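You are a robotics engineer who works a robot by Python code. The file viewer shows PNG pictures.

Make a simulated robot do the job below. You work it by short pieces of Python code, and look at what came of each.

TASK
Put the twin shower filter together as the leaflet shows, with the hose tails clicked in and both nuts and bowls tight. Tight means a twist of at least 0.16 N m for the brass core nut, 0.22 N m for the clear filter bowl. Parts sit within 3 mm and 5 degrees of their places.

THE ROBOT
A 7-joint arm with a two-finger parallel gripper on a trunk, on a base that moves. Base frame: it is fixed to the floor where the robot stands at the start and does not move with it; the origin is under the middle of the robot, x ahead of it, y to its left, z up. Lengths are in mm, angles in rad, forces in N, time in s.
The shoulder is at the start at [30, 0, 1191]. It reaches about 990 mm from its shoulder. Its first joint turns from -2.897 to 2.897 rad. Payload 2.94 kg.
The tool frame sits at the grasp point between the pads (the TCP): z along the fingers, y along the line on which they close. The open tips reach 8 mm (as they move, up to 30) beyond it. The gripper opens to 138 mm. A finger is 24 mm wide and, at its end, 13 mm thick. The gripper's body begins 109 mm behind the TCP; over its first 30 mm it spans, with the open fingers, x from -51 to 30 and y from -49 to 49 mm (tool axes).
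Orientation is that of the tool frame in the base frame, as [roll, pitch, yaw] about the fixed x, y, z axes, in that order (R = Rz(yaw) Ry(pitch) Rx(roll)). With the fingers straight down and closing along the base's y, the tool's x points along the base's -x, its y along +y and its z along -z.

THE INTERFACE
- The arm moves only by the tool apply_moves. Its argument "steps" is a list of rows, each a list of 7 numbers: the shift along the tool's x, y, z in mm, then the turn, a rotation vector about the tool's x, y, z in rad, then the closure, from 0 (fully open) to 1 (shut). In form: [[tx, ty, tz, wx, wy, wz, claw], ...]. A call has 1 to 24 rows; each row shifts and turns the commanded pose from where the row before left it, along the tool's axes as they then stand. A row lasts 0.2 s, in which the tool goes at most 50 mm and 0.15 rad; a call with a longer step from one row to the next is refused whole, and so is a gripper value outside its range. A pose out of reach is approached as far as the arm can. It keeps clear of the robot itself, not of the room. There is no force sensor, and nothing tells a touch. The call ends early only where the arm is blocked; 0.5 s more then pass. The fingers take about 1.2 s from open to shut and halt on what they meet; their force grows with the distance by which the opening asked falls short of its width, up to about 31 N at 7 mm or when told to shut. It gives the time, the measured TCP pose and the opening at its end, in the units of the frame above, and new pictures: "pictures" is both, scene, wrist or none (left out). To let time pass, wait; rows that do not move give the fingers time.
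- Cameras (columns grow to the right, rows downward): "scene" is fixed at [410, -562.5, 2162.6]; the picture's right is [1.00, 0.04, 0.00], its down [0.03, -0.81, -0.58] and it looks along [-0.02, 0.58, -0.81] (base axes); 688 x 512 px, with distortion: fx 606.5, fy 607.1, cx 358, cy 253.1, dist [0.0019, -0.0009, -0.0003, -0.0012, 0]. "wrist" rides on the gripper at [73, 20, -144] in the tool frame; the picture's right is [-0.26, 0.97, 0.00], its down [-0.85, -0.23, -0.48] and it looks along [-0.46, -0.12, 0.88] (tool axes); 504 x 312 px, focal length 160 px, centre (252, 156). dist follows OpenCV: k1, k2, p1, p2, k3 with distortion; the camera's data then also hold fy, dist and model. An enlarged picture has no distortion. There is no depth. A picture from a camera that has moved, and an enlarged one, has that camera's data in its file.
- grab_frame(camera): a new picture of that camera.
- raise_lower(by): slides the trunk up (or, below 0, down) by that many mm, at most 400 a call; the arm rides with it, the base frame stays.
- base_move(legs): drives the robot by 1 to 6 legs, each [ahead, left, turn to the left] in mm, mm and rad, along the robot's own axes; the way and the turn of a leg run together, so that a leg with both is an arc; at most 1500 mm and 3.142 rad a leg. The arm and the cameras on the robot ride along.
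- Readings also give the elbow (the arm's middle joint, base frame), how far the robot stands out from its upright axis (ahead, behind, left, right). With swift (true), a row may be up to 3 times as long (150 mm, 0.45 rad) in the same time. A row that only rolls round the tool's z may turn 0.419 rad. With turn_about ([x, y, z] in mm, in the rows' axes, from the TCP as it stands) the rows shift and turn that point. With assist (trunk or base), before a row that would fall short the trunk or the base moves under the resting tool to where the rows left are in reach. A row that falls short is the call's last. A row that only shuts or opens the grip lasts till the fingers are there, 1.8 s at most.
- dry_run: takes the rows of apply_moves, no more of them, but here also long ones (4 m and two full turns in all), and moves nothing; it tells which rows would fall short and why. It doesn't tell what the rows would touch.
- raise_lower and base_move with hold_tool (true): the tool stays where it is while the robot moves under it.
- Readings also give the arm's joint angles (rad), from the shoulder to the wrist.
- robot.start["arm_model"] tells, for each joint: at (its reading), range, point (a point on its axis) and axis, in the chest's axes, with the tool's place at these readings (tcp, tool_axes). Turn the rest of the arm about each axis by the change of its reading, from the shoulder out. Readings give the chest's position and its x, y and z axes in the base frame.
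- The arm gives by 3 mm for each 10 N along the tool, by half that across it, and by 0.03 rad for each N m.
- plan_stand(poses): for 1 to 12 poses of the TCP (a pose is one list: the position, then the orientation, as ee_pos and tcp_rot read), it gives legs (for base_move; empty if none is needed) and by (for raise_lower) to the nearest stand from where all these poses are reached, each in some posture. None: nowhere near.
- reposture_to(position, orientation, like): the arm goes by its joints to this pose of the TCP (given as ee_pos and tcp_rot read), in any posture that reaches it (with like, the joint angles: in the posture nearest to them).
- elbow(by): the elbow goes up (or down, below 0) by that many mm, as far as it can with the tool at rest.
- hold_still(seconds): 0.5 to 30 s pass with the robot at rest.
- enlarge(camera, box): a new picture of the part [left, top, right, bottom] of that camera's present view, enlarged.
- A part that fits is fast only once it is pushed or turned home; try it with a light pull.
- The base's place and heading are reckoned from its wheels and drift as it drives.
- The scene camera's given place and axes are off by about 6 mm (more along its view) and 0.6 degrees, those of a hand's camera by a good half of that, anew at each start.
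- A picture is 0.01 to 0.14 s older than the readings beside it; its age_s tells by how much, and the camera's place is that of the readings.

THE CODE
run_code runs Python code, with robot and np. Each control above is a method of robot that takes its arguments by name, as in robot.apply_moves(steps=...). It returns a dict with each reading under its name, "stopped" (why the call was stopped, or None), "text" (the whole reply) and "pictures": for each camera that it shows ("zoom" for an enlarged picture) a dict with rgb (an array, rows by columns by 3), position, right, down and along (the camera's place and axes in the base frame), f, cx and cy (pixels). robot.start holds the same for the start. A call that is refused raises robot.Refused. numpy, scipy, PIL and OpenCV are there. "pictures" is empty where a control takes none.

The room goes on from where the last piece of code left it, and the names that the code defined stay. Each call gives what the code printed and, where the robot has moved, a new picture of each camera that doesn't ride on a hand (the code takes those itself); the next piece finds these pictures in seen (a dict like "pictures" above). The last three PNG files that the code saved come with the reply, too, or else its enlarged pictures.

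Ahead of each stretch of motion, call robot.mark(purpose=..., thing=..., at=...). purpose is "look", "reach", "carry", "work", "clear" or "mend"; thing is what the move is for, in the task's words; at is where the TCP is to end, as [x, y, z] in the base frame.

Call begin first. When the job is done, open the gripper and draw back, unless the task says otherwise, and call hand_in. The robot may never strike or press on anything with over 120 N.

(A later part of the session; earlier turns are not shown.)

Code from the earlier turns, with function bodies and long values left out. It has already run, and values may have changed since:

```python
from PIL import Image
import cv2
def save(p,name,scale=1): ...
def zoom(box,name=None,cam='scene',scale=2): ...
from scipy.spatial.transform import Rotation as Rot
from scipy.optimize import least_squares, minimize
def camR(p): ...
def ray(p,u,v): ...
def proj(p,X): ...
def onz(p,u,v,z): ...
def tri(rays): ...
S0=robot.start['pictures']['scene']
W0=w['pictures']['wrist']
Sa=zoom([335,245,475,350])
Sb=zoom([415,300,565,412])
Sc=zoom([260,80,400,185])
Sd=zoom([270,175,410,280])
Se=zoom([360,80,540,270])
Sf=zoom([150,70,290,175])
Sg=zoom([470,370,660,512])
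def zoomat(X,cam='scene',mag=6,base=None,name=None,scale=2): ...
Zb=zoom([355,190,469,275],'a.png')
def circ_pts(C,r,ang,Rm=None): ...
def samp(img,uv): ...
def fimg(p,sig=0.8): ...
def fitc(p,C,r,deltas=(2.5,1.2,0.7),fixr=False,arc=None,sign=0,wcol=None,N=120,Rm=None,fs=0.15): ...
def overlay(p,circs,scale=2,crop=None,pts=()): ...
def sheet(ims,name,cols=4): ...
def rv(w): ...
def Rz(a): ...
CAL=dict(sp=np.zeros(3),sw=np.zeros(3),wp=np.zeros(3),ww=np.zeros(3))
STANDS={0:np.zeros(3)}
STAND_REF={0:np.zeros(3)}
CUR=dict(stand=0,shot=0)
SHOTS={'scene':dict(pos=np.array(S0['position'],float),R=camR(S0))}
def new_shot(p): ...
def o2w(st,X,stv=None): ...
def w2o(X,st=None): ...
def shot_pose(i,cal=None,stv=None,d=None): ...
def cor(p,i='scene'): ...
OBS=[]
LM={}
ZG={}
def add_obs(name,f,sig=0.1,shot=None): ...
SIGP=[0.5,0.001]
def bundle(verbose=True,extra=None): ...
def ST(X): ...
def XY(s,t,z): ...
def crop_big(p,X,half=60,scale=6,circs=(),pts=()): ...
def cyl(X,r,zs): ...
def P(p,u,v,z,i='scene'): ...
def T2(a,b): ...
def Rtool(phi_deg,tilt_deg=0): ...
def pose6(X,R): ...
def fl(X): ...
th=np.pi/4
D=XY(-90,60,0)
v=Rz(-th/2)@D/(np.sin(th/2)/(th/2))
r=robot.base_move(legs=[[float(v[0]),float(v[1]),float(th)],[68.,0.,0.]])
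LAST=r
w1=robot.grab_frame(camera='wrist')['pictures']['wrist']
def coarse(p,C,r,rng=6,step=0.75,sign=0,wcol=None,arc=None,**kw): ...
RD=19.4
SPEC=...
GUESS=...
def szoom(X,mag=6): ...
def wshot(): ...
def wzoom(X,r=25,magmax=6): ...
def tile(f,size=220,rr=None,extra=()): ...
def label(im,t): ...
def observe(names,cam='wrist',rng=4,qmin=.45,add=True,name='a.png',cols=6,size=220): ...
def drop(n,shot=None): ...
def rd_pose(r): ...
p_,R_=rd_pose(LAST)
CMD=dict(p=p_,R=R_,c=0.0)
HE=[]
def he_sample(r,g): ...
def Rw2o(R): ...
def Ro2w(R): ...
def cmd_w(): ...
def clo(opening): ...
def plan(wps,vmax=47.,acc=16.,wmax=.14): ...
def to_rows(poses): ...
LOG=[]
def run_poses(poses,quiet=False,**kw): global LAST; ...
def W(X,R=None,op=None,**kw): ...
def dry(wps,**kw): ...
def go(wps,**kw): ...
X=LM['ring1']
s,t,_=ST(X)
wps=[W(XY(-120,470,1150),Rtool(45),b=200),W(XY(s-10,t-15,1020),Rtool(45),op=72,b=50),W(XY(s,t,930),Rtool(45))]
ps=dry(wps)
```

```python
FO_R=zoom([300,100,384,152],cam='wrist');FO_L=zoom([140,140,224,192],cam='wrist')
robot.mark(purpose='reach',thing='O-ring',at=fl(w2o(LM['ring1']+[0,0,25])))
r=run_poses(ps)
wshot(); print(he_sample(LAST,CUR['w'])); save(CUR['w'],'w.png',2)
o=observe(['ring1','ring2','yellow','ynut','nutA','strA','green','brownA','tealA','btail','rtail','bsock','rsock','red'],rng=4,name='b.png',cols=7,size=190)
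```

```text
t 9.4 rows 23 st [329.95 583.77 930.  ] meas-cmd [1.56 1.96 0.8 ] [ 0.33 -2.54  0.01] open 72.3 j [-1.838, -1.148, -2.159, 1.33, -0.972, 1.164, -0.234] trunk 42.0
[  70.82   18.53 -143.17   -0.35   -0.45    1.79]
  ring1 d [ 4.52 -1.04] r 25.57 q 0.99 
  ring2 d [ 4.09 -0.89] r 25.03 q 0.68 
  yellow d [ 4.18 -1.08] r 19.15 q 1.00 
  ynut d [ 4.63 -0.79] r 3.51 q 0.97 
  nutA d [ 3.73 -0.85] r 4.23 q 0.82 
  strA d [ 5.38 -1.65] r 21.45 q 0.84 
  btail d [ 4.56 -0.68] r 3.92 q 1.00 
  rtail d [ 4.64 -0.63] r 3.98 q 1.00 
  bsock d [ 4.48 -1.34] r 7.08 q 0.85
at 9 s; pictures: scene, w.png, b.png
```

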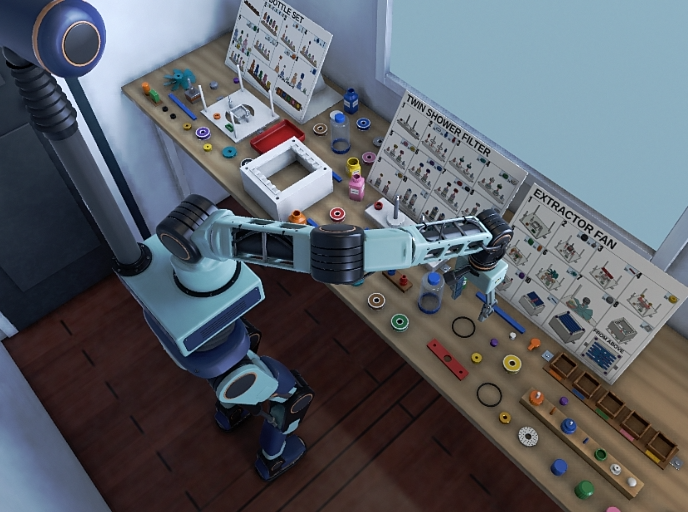

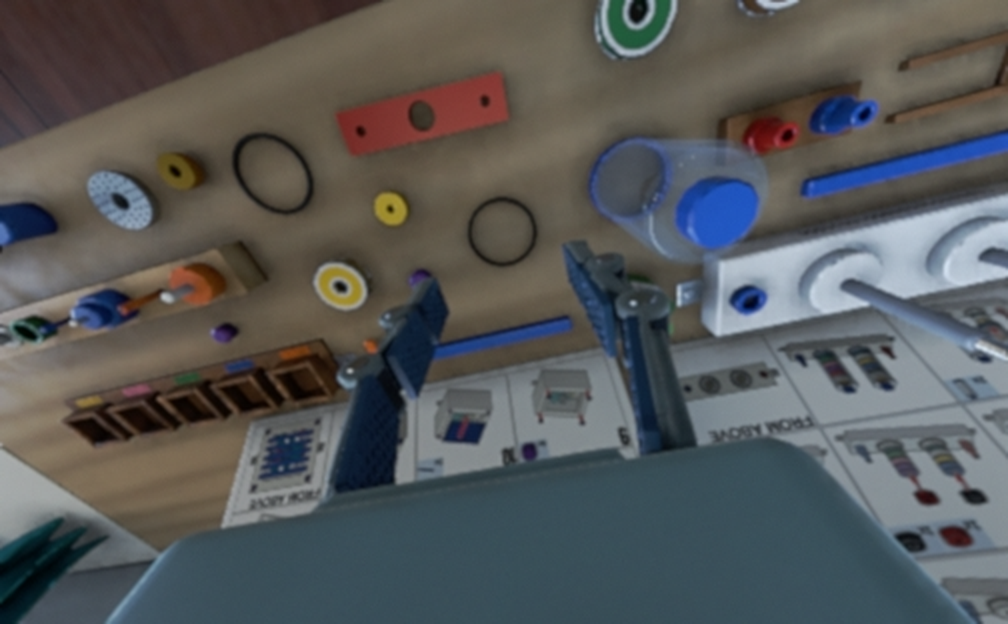

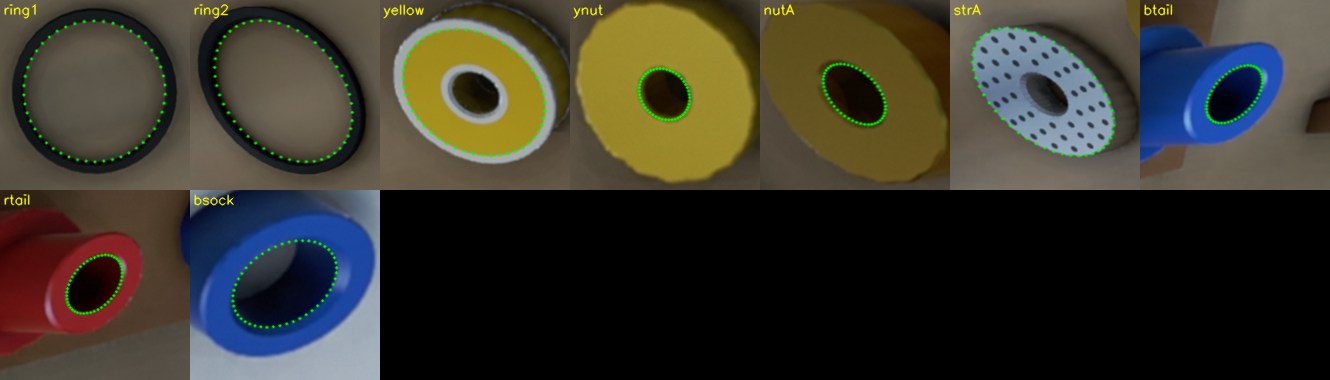

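```python
print(LAST['text']); print(ST(o2w(1,LAST['elbow'])))
sg=bundle()
for n in ['ring1','yellow','rodL','rodR','bsock','rsock','btail']: print(n,ST(LM[n]),sg[n])
print(SHOTS[CUR['wi']]['d'])
F72_R=zoom([262,110,346,162],cam='wrist');F72_L=zoom([170,128,254,180],cam='wrist')
up=lambda p,s=2:cv2.resize(np.ascontiguousarray(np.asarray(p['rgb']).astype('uint8')),None,fx=s,fy=s,interpolation=cv2.INTER_CUBIC)
sheet([up(FO_L,1.5),up(FO_R,1.5),up(F72_L,1.5),up(F72_R,1.5)],'a.png',2)
Zh1=szoom(cmd_w()[0]+[0,0,50],5); save(Zh1,'b.png',2)
```

```text
time_s: 9.4
ee_pos: [648.1, 190.2, 930.8]
tcp_rot: [-3.14, 0.002, -2.339]
opening: 72.3
joint angles: [-1.838, -1.148, -2.159, 1.33, -0.972, 1.164, -0.234]
elbow: [355.2, 36.4, 1321.1]
joints allow a turn about the tool's z of: [3.316, -2.793]
trunk travel left (down, up): [-412.0, 42.0]
robot x, y, heading: [25.8, 152.2, 0.798]
stands out: [511.0, 283.0, 283.0, 479.0]
chest position: [27.0, 153.3, 1192.0]
chest axes: [[0.697, 0.7171, 0.0], [-0.7171, 0.697, 0.0], [0.0, 0.0, 1.0]]
[ 227.77  271.57 1321.1 ]
cost 11.2 nobs 61 scene [ 1.05 -1.25 -5.55] [-7.8  -0.39  5.57] wrist [-0.21 -0.67  0.43] [-3.34 -4.64  1.12] +- [2.23 2.24 2.26] [1.1  1.1  1.36]
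 stand 1 [-0.65  1.62] -16.72
 worst [('rodL', 1, 0.43), ('bsock', 'scene', 0.41), ('white', 2, 0.39), ('nutA', 1, 0.37), ('rsock', 1, 0.34), ('rodL', 'scene', 0.29)]
ring1 [332.59 584.04 801.69] [2.54 2.5  2.48]
yellow [481.74 588.87 815.81] [2.63 2.58 2.45]
rodL [-14.15 684.47 937.24] [2.49 2.45 2.44]
rodR [ 79.45 684.02 937.26] [2.5  2.46 2.44]
bsock [147.82 683.52 838.18] [2.53 2.48 2.46]
rsock [-82.36 684.18 838.17] [2.53 2.46 2.46]
btail [ 95.12 561.59 841.64] [2.44 2.41 2.44]
[-0.14  0.24 -0.38 -0.   -0.    0.  ]
at 9 s; pictures: a.png, b.png
```

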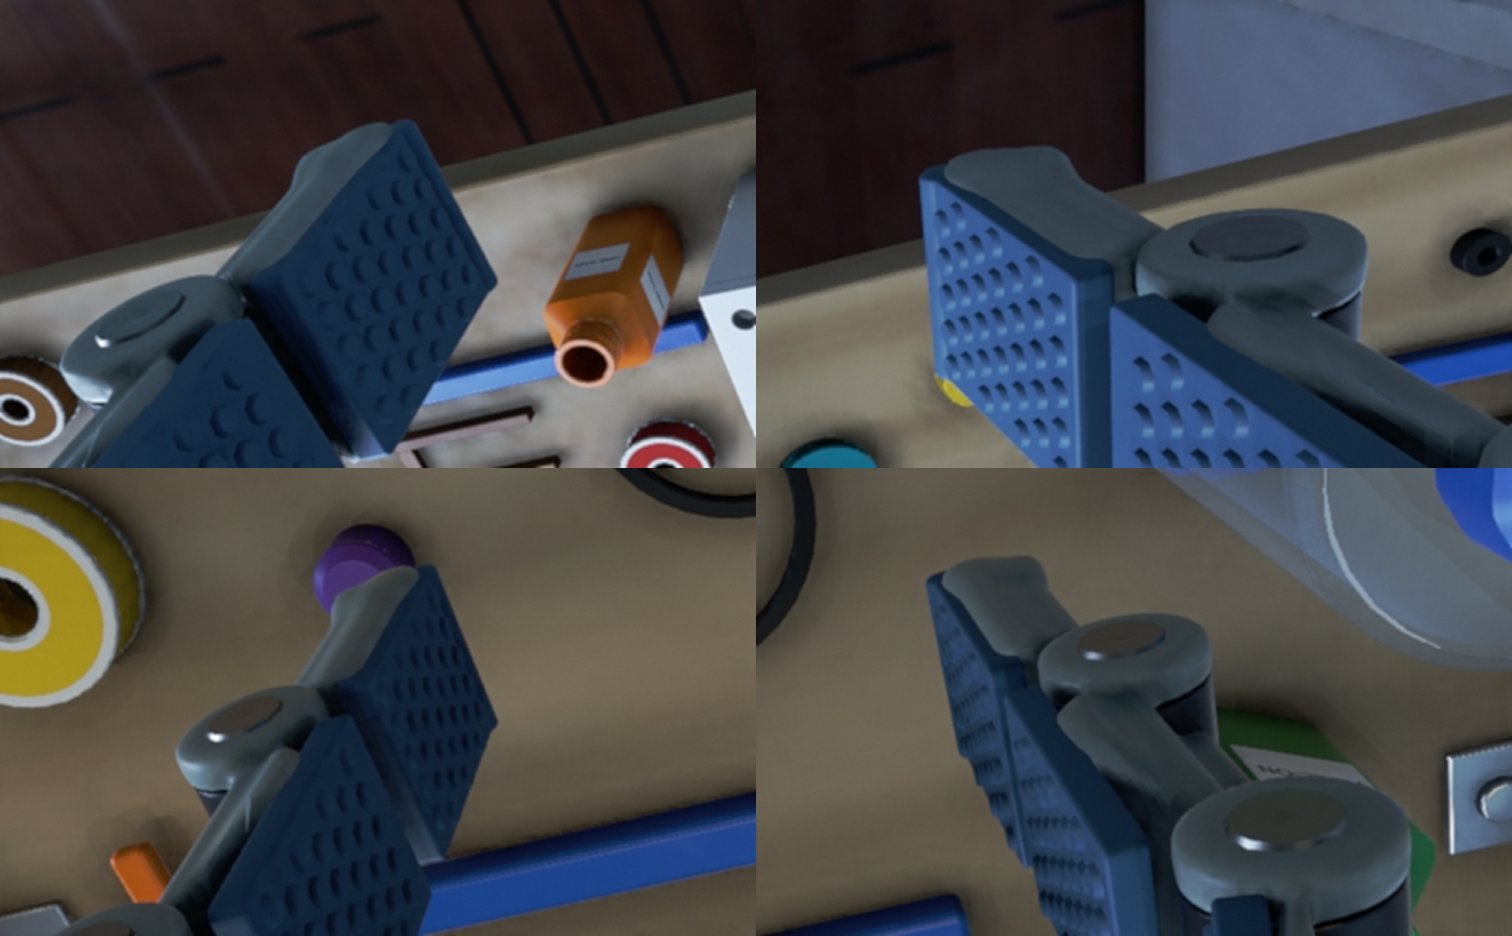

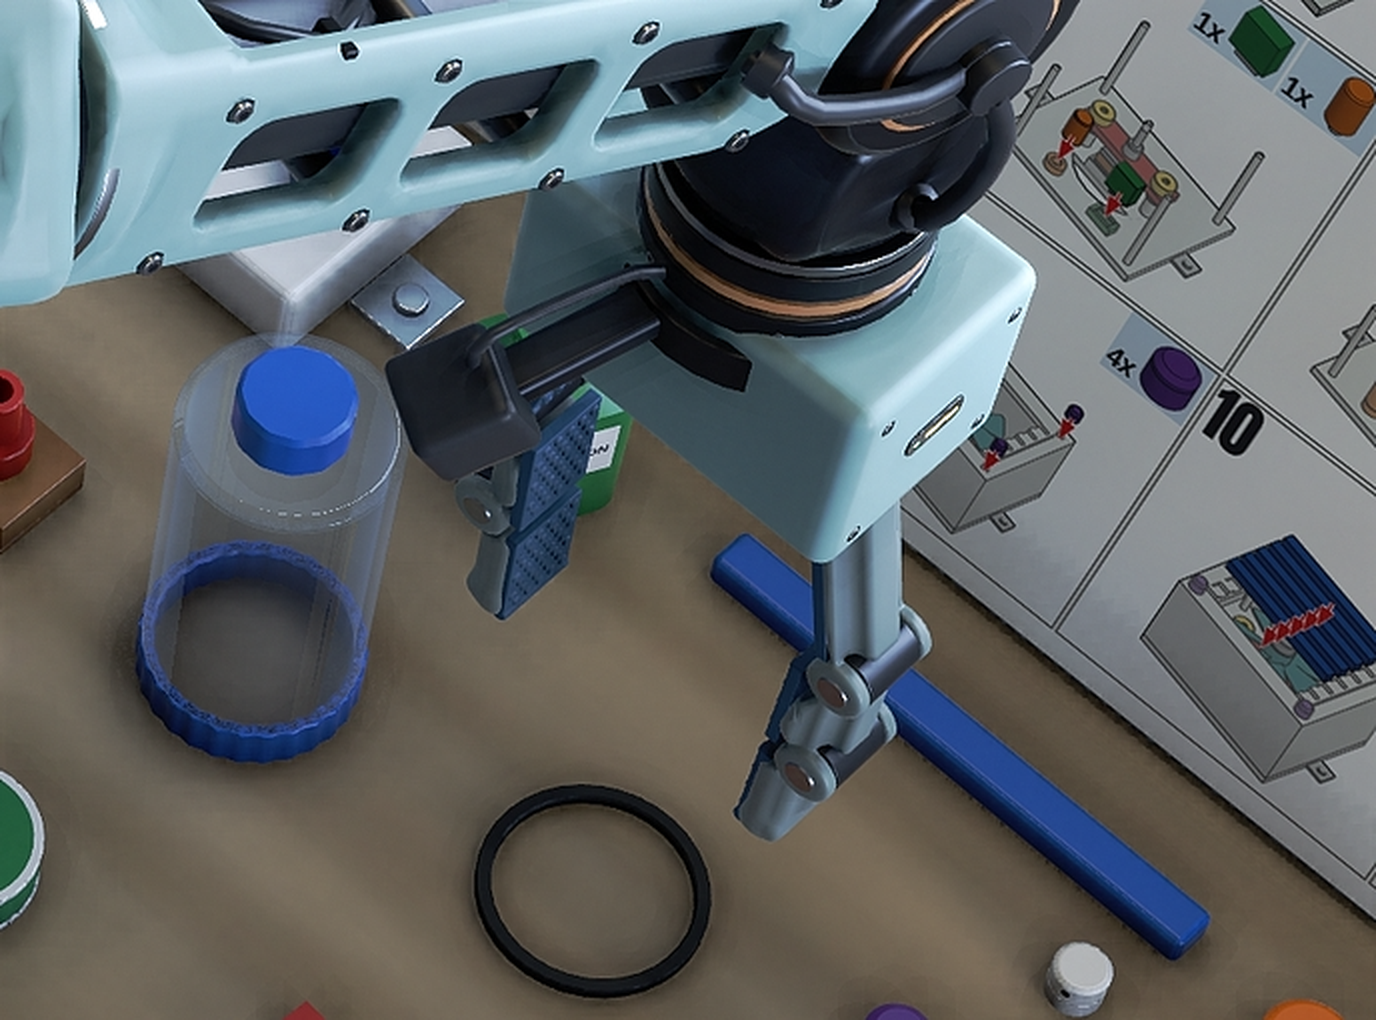

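```python
HEm=np.mean(HE,0); R_TC=rv(HEm[3:]); P_TC=HEm[:3]; print(P_TC,R_TC.T)
def cam_in_tool(): return P_TC+R_TC@CAL['wp'], R_TC@rv(CAL['ww'])
def tray(p,u,v):
    pc,Rc=cam_in_tool(); d=Rc@np.array([(u-p['cx'])/p['f'],(v-p['cy'])/p['f'],1]); return pc,d/np.linalg.norm(d)
def fing(pl,pr,uv,op):
    rays=[tray(pl,*uv[0]),tray(pl,*uv[1]),tray(pr,*uv[2]),tray(pr,*uv[3])]
    def f(x):
        Pp=[np.array([x[0]+sx*x[3],x[1]+sy*op/2,x[2]]) for sx,sy in [(1,-1),(-1,-1),(1,1),(-1,1)]]
        return np.concatenate([np.cross(q-o,d) for q,(o,d) in zip(Pp,rays)])
    s=least_squares(f,[0,0,20,12]); print('centre x,y,z, halfwidth',s.x,'res',np.abs(s.fun).max())
    return s.x
a=fing(FO_L,FO_R,np.array([(413,121),(497,283),(164,176),(181,375)])/1.5,138)
b=fing(F72_L,F72_R,np.array([(434,98),(497,254),(171,110),(204,288)])/1.5,72.3)
i=CUR['wi']
for nm,(pw,uw),us in [('+y near',(F72_R,(171,110)),(501,618)),('+y far',(F72_R,(204,288)),(568,562)),('-y near',(F72_L,(434,98)),(736,812))]:
    X,e=tri([ray(cor(pw,i),uw[0]/1.5,uw[1]/1.5),ray(cor(Zh1),us[0]/2,us[1]/2)]); print(nm,ST(X),e)
def tool_w(i=None):
    pos,R=shot_pose(CUR['wi'] if i is None else i); pc,Rc=cam_in_tool(); Rt=R@Rc.T; return pos-Rt@pc,Rt
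pt,Rt=tool_w(); print('tool by vision',ST(pt),Rot.from_matrix(Rt@cmd_w()[1].T).as_rotvec()*1e3,'cmd',ST(cmd_w()[0]))
print('tips centre',ST(pt+Rt@b[:3]))
```

```text
[  71.38   18.84 -143.79] [[-0.26  0.97  0.  ]
 [-0.85 -0.23 -0.48]
 [-0.46 -0.12  0.88]]
centre x,y,z, halfwidth [ 2.79 -1.38  6.59 11.81] res 0.11960014901050897
centre x,y,z, halfwidth [ 3.01 -1.34 25.65 11.82] res 0.1769573068807233
+y near [295.   571.97 904.61] [0.06975281099216546, 0.06975281099213293]
+y far [295.02 596.68 903.03] [0.046246388637463415, 0.046246388637404344]
-y near [368.19 573.55 902.1 ] [0.3707950130416664, 0.37079501304156504]
tool by vision [329.87 587.12 929.79] [ 1.12 -1.86 -0.61] cmd [328.34 584.55 930.  ]
tips centre [331.22 584.16 904.14]
at 9 s; pictures: none, as the robot has not moved
```

```python
pc,Rc=cam_in_tool(); QF=Rc.T@(np.array([2.9,-1.36,6.6])-pc)
import inspect
_bundle=bundle
def hook(cal): return ((P_TC+R_TC@cal['wp']+R_TC@rv(cal['ww'])@QF)-np.array([0,0,7.6]))/np.array([.2,.2,.2])
def bundle(verbose=True):
    names=sorted({o['n'] for o in OBS}); shots=sorted({o['shot'] for o in OBS if o['shot']!='scene'}); sts=[s for s in STANDS if s!=0]
    groups=sorted(set(ZG[n] for n in names if n in ZG))
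    x0=np.concatenate([CAL['sp'],CAL['sw'],CAL['wp'],CAL['ww']]+[STANDS[s] for s in sts]+[SHOTS[i]['d'] for i in shots]+[LM[n] for n in names])
    sc=np.concatenate([[1]*3,[.001]*3,[1]*3,[.001]*3]+[[1,1,.001]]*len(sts)+[[1,1,1,.001,.001,.001]]*len(shots)+[[1,1,1]]*len(names))
    ni={n:k for k,n in enumerate(names)}; allshots=['scene']+shots; si={s:k for k,s in enumerate(allshots)}
    on=np.array([ni[o['n']] for o in OBS]); os_=np.array([si[o['shot']] for o in OBS]); od=np.array([o['d'] for o in OBS]); osg=np.array([o['sig'] for o in OBS])
    e1=np.cross(od,[0,1,0.]); e1/=np.linalg.norm(e1,axis=1)[:,None]; e2=np.cross(od,e1)
    L0_=np.array([LM[n] for n in names]); ns=len(sts); nh=len(shots)
    SPOS=np.array([SHOTS[i]['pos'] for i in shots]); SR=np.array([SHOTS[i]['R'] for i in shots]); sidx=np.array([([0]+sts).index(SHOTS[i]['stand']) for i in shots]); SREF=np.array([STAND_REF[SHOTS[i]['stand']] for i in shots])
    gi=[np.array([ni[n] for n in names if ZG.get(n)==g]) for g in groups]
    vi=[(ni[a],ni[b]) for a,b in VERT if a in ni and b in ni]
    def unpack(x):
        cal=dict(sp=x[0:3],sw=x[3:6],wp=x[6:9],ww=x[9:12]); st=np.vstack([np.zeros(3),x[12:12+3*ns].reshape(-1,3)]); k=12+3*ns
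        return cal,st,x[k:k+6*nh].reshape(-1,6),x[k+6*nh:].reshape(-1,3)
    def f(x,raw=False):
        cal,st,sd,X=unpack(x); S=st[sidx]; RZ=rv(np.c_[0*S[:,:2],S[:,2]])
        pos=SPOS+SR@cal['wp']+sd[:,:3]; R=RZ@rv(sd[:,3:].copy())@SR@rv(cal['ww'])
        pos=np.einsum('nij,nj->ni',RZ,pos-SREF)+SREF+np.c_[S[:,:2],0*S[:,2]]
        p0,R0=shot_pose('scene',cal); pos=np.vstack([p0,pos])[os_]; R=np.concatenate([R0[None],R])[os_]
        q=np.einsum('ni,nij->nj',X[on]-pos,R); n=np.linalg.norm(q,axis=1); q=q/n[:,None]
        a=np.stack([(q*e1).sum(1),(q*e2).sum(1)],1)
        if raw: return a*n[:,None], n
        a=a/osg[:,None]; m=np.linalg.norm(a,axis=1,keepdims=True)+1e-9; a=a*np.sqrt(9*np.log1p(m**2/9))/m
        r=[a.ravel(),cal['sp']/np.array([4,4,8]),cal['sw']/.007,cal['wp']/2.5,cal['ww']/.004,(st[1:]/np.array([20,20,.03])).ravel(),(sd/np.repeat(SIGP,3)).ravel(),hook(cal)]
        for g in gi: z=X[g,2]; r.append((z-z.mean())/.1)
        for a_,b_ in vi: r.append((X[a_,:2]-X[b_,:2])/.05)
        r.append(((X-L0_)/100).ravel())
        return np.concatenate(r)
    sol=least_squares(f,x0,x_scale=sc,method='trf',max_nfev=25,ftol=1e-5)
    cal,st,sd,X=unpack(sol.x); CAL.update({k:v.copy() for k,v in cal.items()})
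    for k,s in enumerate(sts): STANDS[s]=st[k+1].copy()
    for k,i in enumerate(shots): SHOTS[i]['d']=sd[k].copy()
    for n in names: LM[n]=X[ni[n]].copy()
    a,n=f(sol.x,True)
    for o,e,nn in zip(OBS,a,n): o['e']=float(np.linalg.norm(e)); o['r']=o['ar']*nn
    if verbose:
        s=CUR['stand']
        print('cost %.1f n %d'%(sol.cost,len(OBS)),'wrist',CAL['wp'],CAL['ww']*1e3,'stand',STANDS[s]*[1,1,1e3],'shot d',SHOTS[CUR['wi']]['d']*[1,1,1,1e3,1e3,1e3])
        print(' worst',[(o['n'],o['shot'],round(o['e'],2)) for o in sorted(OBS,key=lambda o:-o['e'])[:5]])
VERT=[]
bundle()
def ext(op): return 30-(77.3-np.sqrt(77.3**2-(op/2-15)**2))
def zb(): return LM['brownA'][2]-16
def report():
    pt,Rt=tool_w(); pc_,Rc_=cmd_w(); e=Rot.from_matrix(Rt@Rc_.T).as_rotvec()
    print('vision tcp',ST(pt),'vision-cmd',ST(pt-pc_),ST(e)*1e3,'tips over bench %.2f'%((pt+Rt[:,2]*ext(LAST['opening']))[2]-zb()))
    return pt,Rt
pt,Rt=report(); print('bench',zb(),'ring',ST(LM['ring1']))
X=LM['ring1'].copy(); X[2]=zb()+ext(59)+2.0
err=pt-cmd_w()[0]
go([W(X-err*.7+[0,0,25],Rtool(45),b=10),W(X-err*.7,Rtool(45),v=14)])
wshot(); he_sample(LAST,CUR['w']); save(CUR['w'],'w.png',2)
o=observe(['ring1','ring2','yellow','ynut','nutA','strA','green','btail','rtail','bsock'],rng=3,name='b.png',cols=7,size=190)
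bundle(); pt,Rt=report(); print('ring in tool',Rt.T@(LM['ring1']-pt))
```

```text
cost 12.3 n 61 wrist [1.84 0.96 2.46] [-3.53 -4.63  1.41] stand [  1.09  -0.09 -16.83] shot d [-0.15  0.18 -0.33 -0.21 -0.34  0.29]
 worst [('rodL', 1, 0.42), ('bsock', 'scene', 0.41), ('white', 2, 0.38), ('nutA', 1, 0.36), ('rsock', 1, 0.34)]
vision tcp [332.39 587.04 929.84] vision-cmd [ 1.56  2.51 -0.16] [ 2.1  -0.57 -0.6 ] tips over bench 103.94
bench 798.8422915688693 ring [333.76 586.88 800.69]
t 10.9 rows 6 st [332.67 585.12 829.58] meas-cmd [1.36 2.1  1.42] [ 1.77 -3.93 -1.64] open 72.3 j [-1.883, -1.293, -2.26, 1.297, -1.047, 1.028, -0.211] trunk 42.0
  ring1 d [ 2.05 -2.62] r 25.13 q 0.38 REJ
  ring2 d [-2.23 -0.91] r 25.40 q 0.57 
  yellow d [-0.27 -1.11] r 19.30 q 1.00 
  ynut d [ 0.04 -1.  ] r 3.69 q 1.00 
  bsock d [-0.12 -1.85] r 7.11 q 0.82 
cost 20.7 n 65 wrist [1.94 1.03 2.46] [-3.11 -5.27  2.  ] stand [  1.     0.24 -17.39] shot d [ 0.45  0.43  0.12  0.05  0.01 -0.95]
 worst [('ring2', 4, 1.25), ('bsock', 'scene', 0.51), ('rodL', 1, 0.43), ('white', 2, 0.38), ('ynut', 1, 0.37)]
vision tcp [333.24 585.92 831.16] vision-cmd [0.6  0.86 1.57] [ 1.56 -0.79 -0.96] tips over bench 5.23
ring in tool [-0.28 -0.42 30.6 ]
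at 11 s; pictures: scene, w.png, b.png
```

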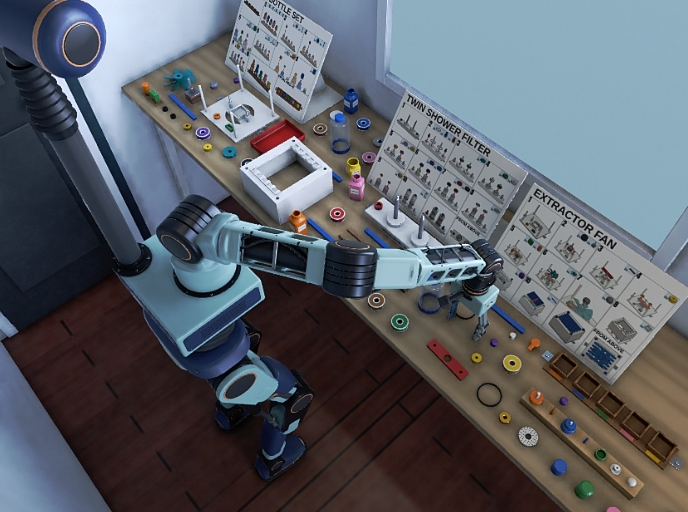

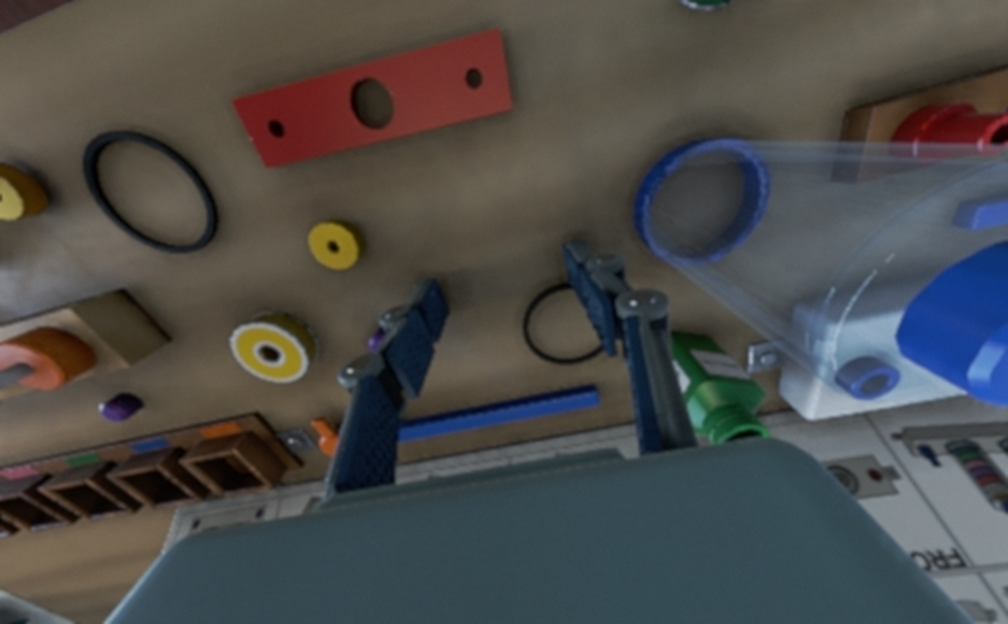

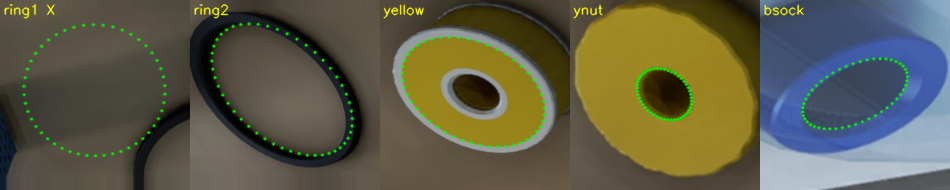

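```python
p=szoom(LM['ring1']+[0,0,10],5); Image.fromarray(overlay(p,[(LM['ring1'],29.5)],2)).save('a.png')
q=wzoom(LM['ring1'],60); Image.fromarray(overlay(q,[(LM['ring1'],29.5)],2)).save('b.png')
print(LAST['text'])
```

```text
time_s: 10.9
ee_pos: [649.8, 189.6, 831.0]
tcp_rot: [-3.14, 0.004, -2.341]
opening: 72.3
joint angles: [-1.883, -1.293, -2.26, 1.297, -1.047, 1.028, -0.211]
elbow: [375.3, 43.1, 1269.8]
joints allow a turn about the tool's z of: [3.316, -2.793]
trunk travel left (down, up): [-412.0, 42.0]
robot x, y, heading: [25.8, 152.2, 0.798]
stands out: [510.0, 283.0, 283.0, 480.0]
chest position: [26.9, 153.1, 1190.6]
chest axes: [[0.697, 0.7171, 0.0], [-0.7171, 0.697, 0.0], [0.0, 0.0, 1.0]]
at 11 s; pictures: a.png, b.png
```

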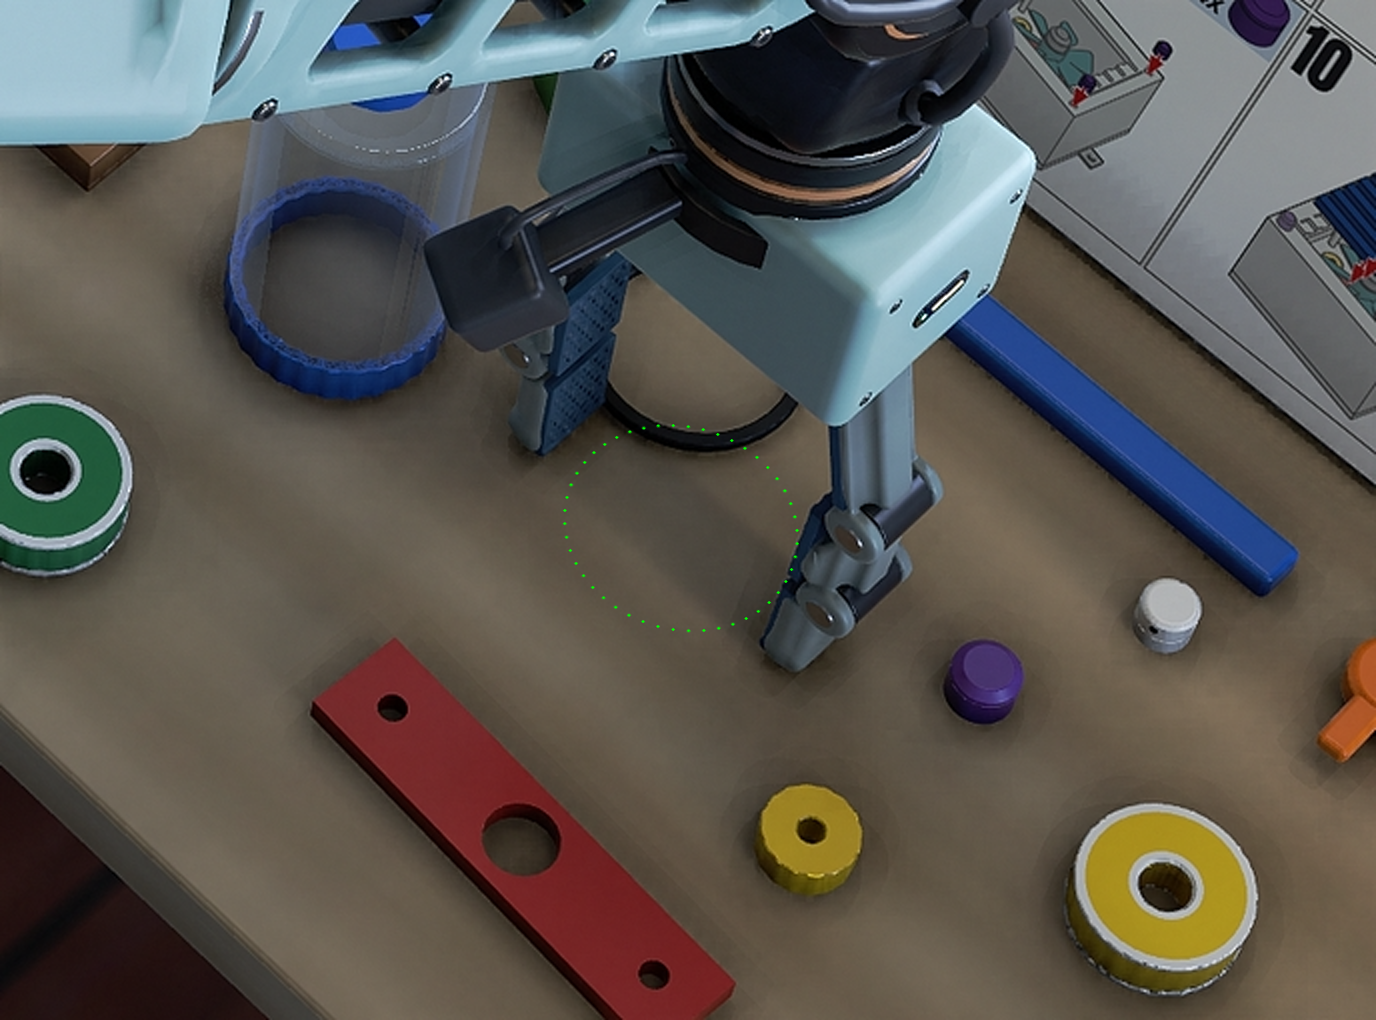

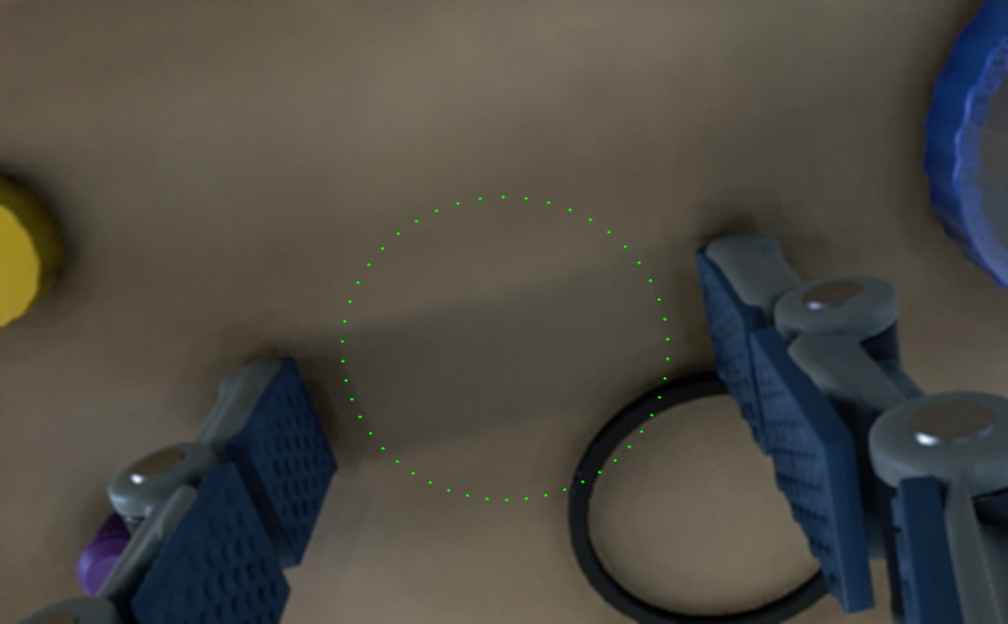

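```python
def forget(n):
    OBS[:]=[o for o in OBS if o['n']!=n]; LM.pop(n,None)
Xs=onz(p,700/2,348/2,zb()+1.8); Xw=onz(q,718/2,500/2,zb()+1.8); print(ST(Xs),ST(Xw))
forget('ring1'); GUESS['ring1']=Xw; drop('ring2')
f1=fitc(q,Xw,25.5,sign=-1); f2=fitc(p,Xs,25.5,sign=-1); print(ST(f1['C']),f1['r'],f1['q'],ST(f2['C']),f2['r'],f2['q'])
print(ST(tri([ray(q,*proj(q,f1['C'])),ray(p,*proj(p,f2['C']))])[0]))
GUESS['ring1']=f1['C']
# top-down view of the start pictures for the obstacle map
def ortho(pics,s0,s1,t0,t1,z,res=1.):
    ss,tt=np.meshgrid(np.arange(s0,s1,res),np.arange(t1,t0,-res)); Xg=np.stack([(ss+tt)/2**.5,(tt-ss)/2**.5,0*ss+z],-1); out=np.zeros(ss.shape+(3,),'uint8')
    for pc in pics:
        uv=proj(pc,Xg); H,Wd=pc['rgb'].shape[:2]; m=(uv[...,0]>1)&(uv[...,0]<Wd-1)&(uv[...,1]>1)&(uv[...,1]<H-1)
        out[m]=samp(np.asarray(pc['rgb'],float),uv)[m]
    for s in range(int(np.ceil(s0/50))*50,int(s1),50):
        x=int((s-s0)/res); out[::4,x]=(255,255,0); cv2.putText(out,str(s),(x+2,12),0,.4,(255,255,0))
    for t in range(int(np.ceil(t0/50))*50,int(t1),50):
        y=min(int((t1-t)/res),out.shape[0]-1); out[y,::4]=(255,255,0); cv2.putText(out,str(t),(2,y-2),0,.4,(255,255,0))
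    return out
Image.fromarray(ortho([cor(x) for x in [S0,Se,Sg,Sd,Sb,Sa,Zb]],-230,700,410,780,zb(),.6)).save('a.png')
Image.fromarray(ortho([cor(x) for x in [S0,Se,Sf,Sd,Sc]],-800,-100,410,990,zb(),.6)).save('b.png')
```

```text
[302.42 629.42 800.68] [301.55 625.61 800.68]
[302.08 628.39 800.68] 25.189243968231768 0.6333333333333333 [301.58 628.8  800.68] 25.42146198797457 0.38333333333333336
[302.05 627.9  801.87]
at 11 s; pictures: a.png, b.png
```

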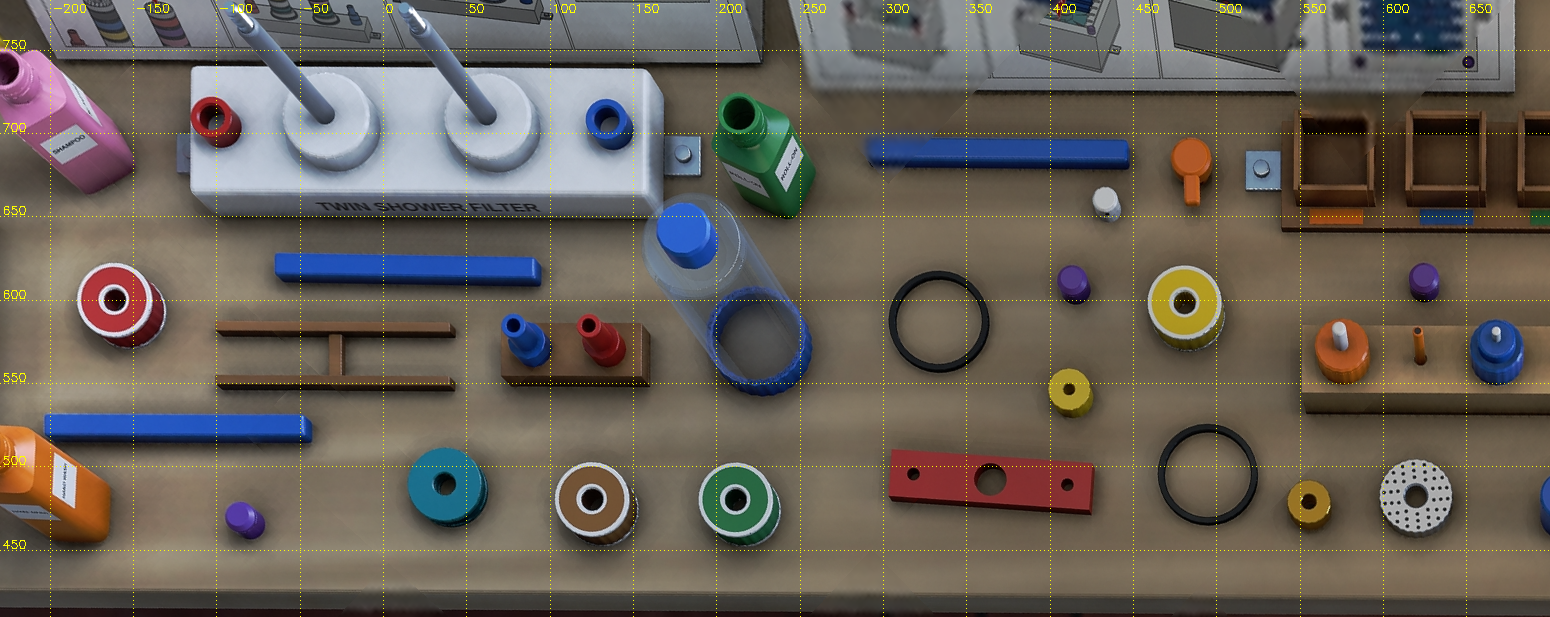

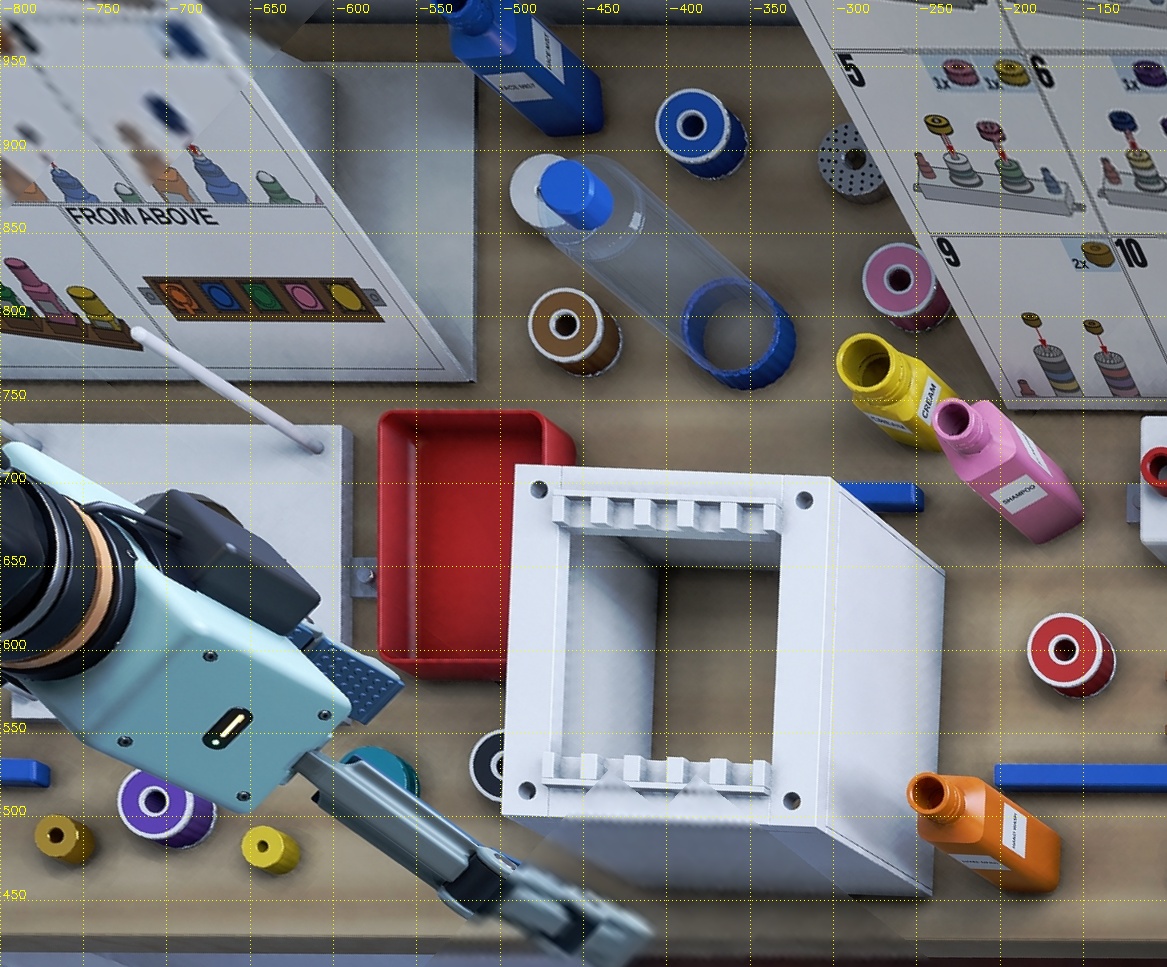

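```python
def boxpts(x,y,z,st=6.):
    g=[np.linspace(a,b,max(2,int(abs(b-a)/st)+2)) for a,b in (x,y,z)]; G=np.stack(np.meshgrid(*g,indexing='ij'),-1)
    m=np.ones(G.shape[:3],bool); m[1:-1,1:-1,1:-1]=False; return G[m]
def handpts(op):
    e=ext(op); h=op/2; F=[boxpts((-12,12),(h,h+13),(e-28,e),5),boxpts((-12,12),(h,h+16),(e-70,e-28))]
    a=np.linspace(0,6.28,12)
    for zc,yc,rr in [(e-33,h+13,10),(e-68,h+14,11)]:
        for x in (-14,-5,5,14): F.append(np.c_[0*a+x,yc+rr*np.cos(a),zc+rr*np.sin(a)])
    for f in np.linspace(0,1,10):
        yc=(h+14)*(1-f)+29*f; zc=(e-68)*(1-f)-115*f; F.append(np.array([[x,yc+dy,zc] for x in(-12,0,12) for dy in(-12,9)]))
    F=np.vstack(F); F=np.vstack([F,F*[1,-1,1]])
    B=[boxpts((-30,30),(-49,49),(-178,-109),8),boxpts((-51,-30),(-22,22),(-168,-112),8)]
    pc,Rc=cam_in_tool(); B.append(pc+boxpts((-15,15),(-15,15),(-28,3),7)@Rc.T); B.append(boxpts((30,75),(0,28),(-180,-160),10))
    a=np.linspace(0,6.28,24)
    for z,rr in [(-185,38),(-205,38),(-225,42),(-245,55),(-272,62),(-300,55)]: B.append(np.c_[rr*np.cos(a),rr*np.sin(a),0*a+z])
    return np.vstack([F]+B)
def sd_box(Q,c,h,ang=0,R=None):
    q=np.abs((Q-np.array(c,float))@(Rz(np.radians(ang)) if R is None else R))-np.array(h,float); return np.linalg.norm(np.maximum(q,0),axis=-1)+np.minimum(q.max(-1),0)
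def sd_cyl(Q,s,t,r,z0,z1):
    q=np.stack([np.hypot(Q[...,0]-s,Q[...,1]-t)-r,np.abs(Q[...,2]-(z0+z1)/2)-(z1-z0)/2],-1); return np.linalg.norm(np.maximum(q,0),axis=-1)+np.minimum(q.max(-1),0)
Z0=zb(); OB={}
def ob_cyl(n,s,t,r,h,h0=0): OB[n]=lambda Q:sd_cyl(Q,s,t,r,Z0+h0,Z0+h)
def ob_box(n,s0,s1,t0,t1,h,ang=0): OB[n]=lambda Q:sd_box(Q,[(s0+s1)/2,(t0+t1)/2,Z0+h/2],[(s1-s0)/2,(t1-t0)/2,h/2],ang)
def ob_leaf(n,s0,s1,t0,Ln=303,lean=29.6):
    a=np.radians(lean); R=np.array([[1,0,0],[0,np.cos(a),np.sin(a)],[0,-np.sin(a),np.cos(a)]]); c=np.array([(s0+s1)/2,t0+2,Z0])+R[:,2]*Ln/2
    OB[n]=lambda Q:sd_box(Q,c,[(s1-s0)/2,2,Ln/2],R=R)
def ob_bowl(n,s,t,h0=0): OB[n]=lambda Q:np.minimum(sd_cyl(Q,s,t,30,Z0+h0,Z0+h0+115),sd_cyl(Q,s,t,15.5,Z0+h0,Z0+h0+129))
ob_leaf('leaf',-194,227,744);ob_leaf('leafB',-940,-515,760);ob_leaf('leafE',257,678,724)
ob_box('wall',-1200,1200,974,1100,1500);ob_box('window',-330,900,945,1000,900)
OB['window']=lambda Q:sd_box(Q,[300,975,Z0+540],[650,28,460])
ob_box('housing',-415,-234,455,652,98,-1.8);ob_box('tray',-553,-453,582,728,22);ob_box('fanbase',-775,-588,560,733,8);ob_cyl('fanpost',-607,718,4,105);ob_cyl('fanpost2',-607,575,4,105);ob_cyl('fanpost3',-757,575,4,105)
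ob_cyl('facemist',-457,926,23,72);ob_cyl('facemistN',-457,926,11,84);ob_cyl('cream',-245,740,24,53);ob_cyl('shampoo',-176,688,24,80);ob_cyl('handwash',-181,473,23,94);ob_cyl('rollon',236,672,24,70)
ob_bowl('bowlA',226,573);ob_bowl('bowlB',-353,786)
ob_box('bar1',291,449,678,694,9);ob_box('bar2',-60,97,608,624,9);ob_box('bar3',-197,-40,513,528,9);ob_box('H',-97,45,545,585,6);ob_box('holder',75,162,549,582,14);ob_box('redplate',305,426,472,508,5)
ob_box('rack',560,960,532,572,50);ob_box('caddy',540,900,640,715,30);ob_cyl('pcap1',416,606,9,13);ob_cyl('pcap2',-80,466,9,13);ob_cyl('wcap',436,654,8,15);ob_cyl('ocap',487,675,20,20);ob_cyl('bcap',712,478,17,30)
for n,(r_,h_) in dict(brownA=(22,16),brownB=(22,16),green=(22,16),yellow=(22,16),pink=(22,16),black=(22,16),purple=(22,16),red=(22,16),blue=(22,16),white=(22,16),tealA=(22,10),tealB=(22,10),strA=(22,8),strB=(22,8),nutA=(13,14),nutB=(13,14),ynut=(12,11),ynut2=(12,11),ring2=(29.5,4),btail=(10.5,42),rtail=(10.5,42)).items():
    s,t,_=ST(LM[n]); ob_cyl(n,s,t,r_,h_)
ob_box('plate',-102,168,649,724,28.5)
for n in ['rodL','rodR']: s,t,_=ST(LM[n]); ob_cyl(n,s,t,5.5,138); ob_cyl('boss'+n[-1],s,t,25,40.5)
for n in ['rsock','bsock']: s,t,_=ST(LM[n]); ob_cyl(n,s,t,12,38.5)
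def clear(X,R,op,skip=(),n=3):
    Q=ST(handpts(op)@R.T+X); d=sorted((float(f(Q).min()),k) for k,f in OB.items() if k not in skip); return [(k,round(v,1)) for v,k in d[:n]]
def reach(X,R):
    ch=np.array(LAST['chest position']); ax=np.array(LAST['chest axes'])[0]; sh=o2w(CUR['stand'],ch+30*ax); return float(np.linalg.norm(X-272*R[:,2]-sh))
def sweep(poses,skip=()):
    best=[]; prev=(CMD['p'],CMD['R'],CMD['c'])
    for k,(p_,R_,c_) in enumerate(poses):
        for f in (.5,1):
            c=clear(o2w(CUR['stand'],prev[0]+(p_-prev[0])*f),Ro2w(R_),138*(1-(prev[2]+(c_-prev[2])*f)),skip,1)[0]; best.append((c[1],c[0],k))
        prev=(p_,R_,c_)
    return sorted(best)[:2]
X=GUESS['ring1'].copy(); X[2]=zb()+ext(59)+.5
for phi in range(15,95,10): print(phi,clear(X,Rtool(phi),68))
Image.fromarray(overlay(cor(Zh1),[],2)).save('a.png')
im=overlay(cor(Zh1),[],1.5); pt3,Rt3=tool_w(3)
for u,v in proj(cor(Zh1),handpts(72.3)@Rt3.T+pt3)*1.5: cv2.circle(im,(int(u),int(v)),1,(255,0,0),-1)
Image.fromarray(im).save('a.png')
```

```text
15 [('rollon', -2.2), ('bar1', 25.4), ('bowlA', 32.4)]
25 [('rollon', -3.8), ('bowlA', 29.4), ('bar1', 31.5)]
35 [('rollon', -0.7), ('bowlA', 24.1), ('bar1', 37.8)]
45 [('rollon', 6.4), ('bowlA', 14.8), ('bar1', 37.6)]
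55 [('bowlA', 7.4), ('rollon', 16.4), ('bar1', 29.6)]
65 [('bowlA', 3.7), ('bar1', 22.3), ('rollon', 25.6)]
75 [('bowlA', 4.8), ('bar1', 15.7), ('rollon', 32.8)]
85 [('bowlA', 4.9), ('bar1', 10.2), ('rollon', 39.6)]
at 11 s; pictures: a.png
```

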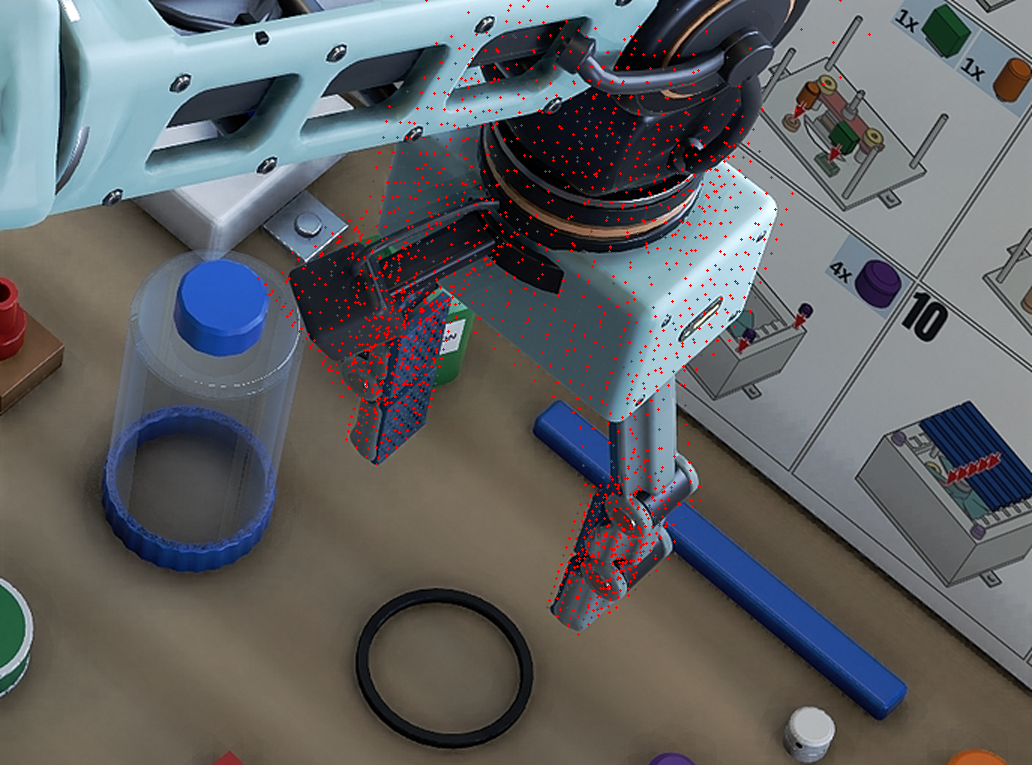

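```python
_plan=plan
def plan(wps,**kw):
    ps=_plan(wps,**kw); c=CMD['c']; out=[]; cs=[p[2] for p in ps]; th=4/138
    for k,(p_,R_,c_) in enumerate(ps):
        j=k
        while j+1<len(cs) and abs(cs[j+1]-cs[j])>1e-9 and (cs[j+1]-cs[j])*(c_-c)>=0: j+=1
        end=cs[j]
        if abs(c_-c)>=th: c=end if abs(end-c_)<th else c_
        elif j==k: c=c_
        out.append((p_,R_,c))
    return out
X=GUESS['ring1'].copy(); X[2]=zb()+ext(59)+0.3; err=np.r_[(pt-cmd_w()[0])[:2],0]; X-=err
p0=cmd_w()[0]
robot.mark(purpose='mend',thing='O-ring',at=fl(w2o(X)))
ps=plan([W(p0+[0,0,14],b=7),W(X+[0,0,16],Rtool(50),op=68,b=8,v=22),W(X,v=7)]); print(sweep(ps),[round(138*(1-p[2]),1) for p in ps])
run_poses(ps)
wshot(); he_sample(LAST,CUR['w'])
o=observe(['ring1','ring2','yellow','ynut','bsock'],rng=3,name='b.png',cols=7,size=250,add=False)
q=wzoom(X,60); Image.fromarray(overlay(q,[o['ring1']],2)).save('a.png')
```

```text
[(4.1, 'bowlA', 2), (5.0, 'bowlA', 2)] [72.0, 72.0, 72.0, np.float64(68.0), np.float64(68.0), np.float64(68.0)]
t 12.5 rows 6 st [301.47 627.54 827.81] meas-cmd [-0.9   0.69  0.49] [-2.41 -1.38 -4.46] open 67.8 j [-1.979, -1.321, -2.243, 1.246, -1.061, 1.052, -0.227] trunk 42.0
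  ring1 d [0.55 0.31] r 25.62 q 0.93 
  ring2 d [ 4.95 -1.07] r 26.44 q 0.39 REJ
  yellow d [2.39 0.51] r 19.49 q 1.00 
  ynut d [1.3  0.29] r 3.34 q 0.79 
  bsock d [0.18 0.61] r 7.13 q 0.99
at 12 s; pictures: scene, b.png, a.png
```

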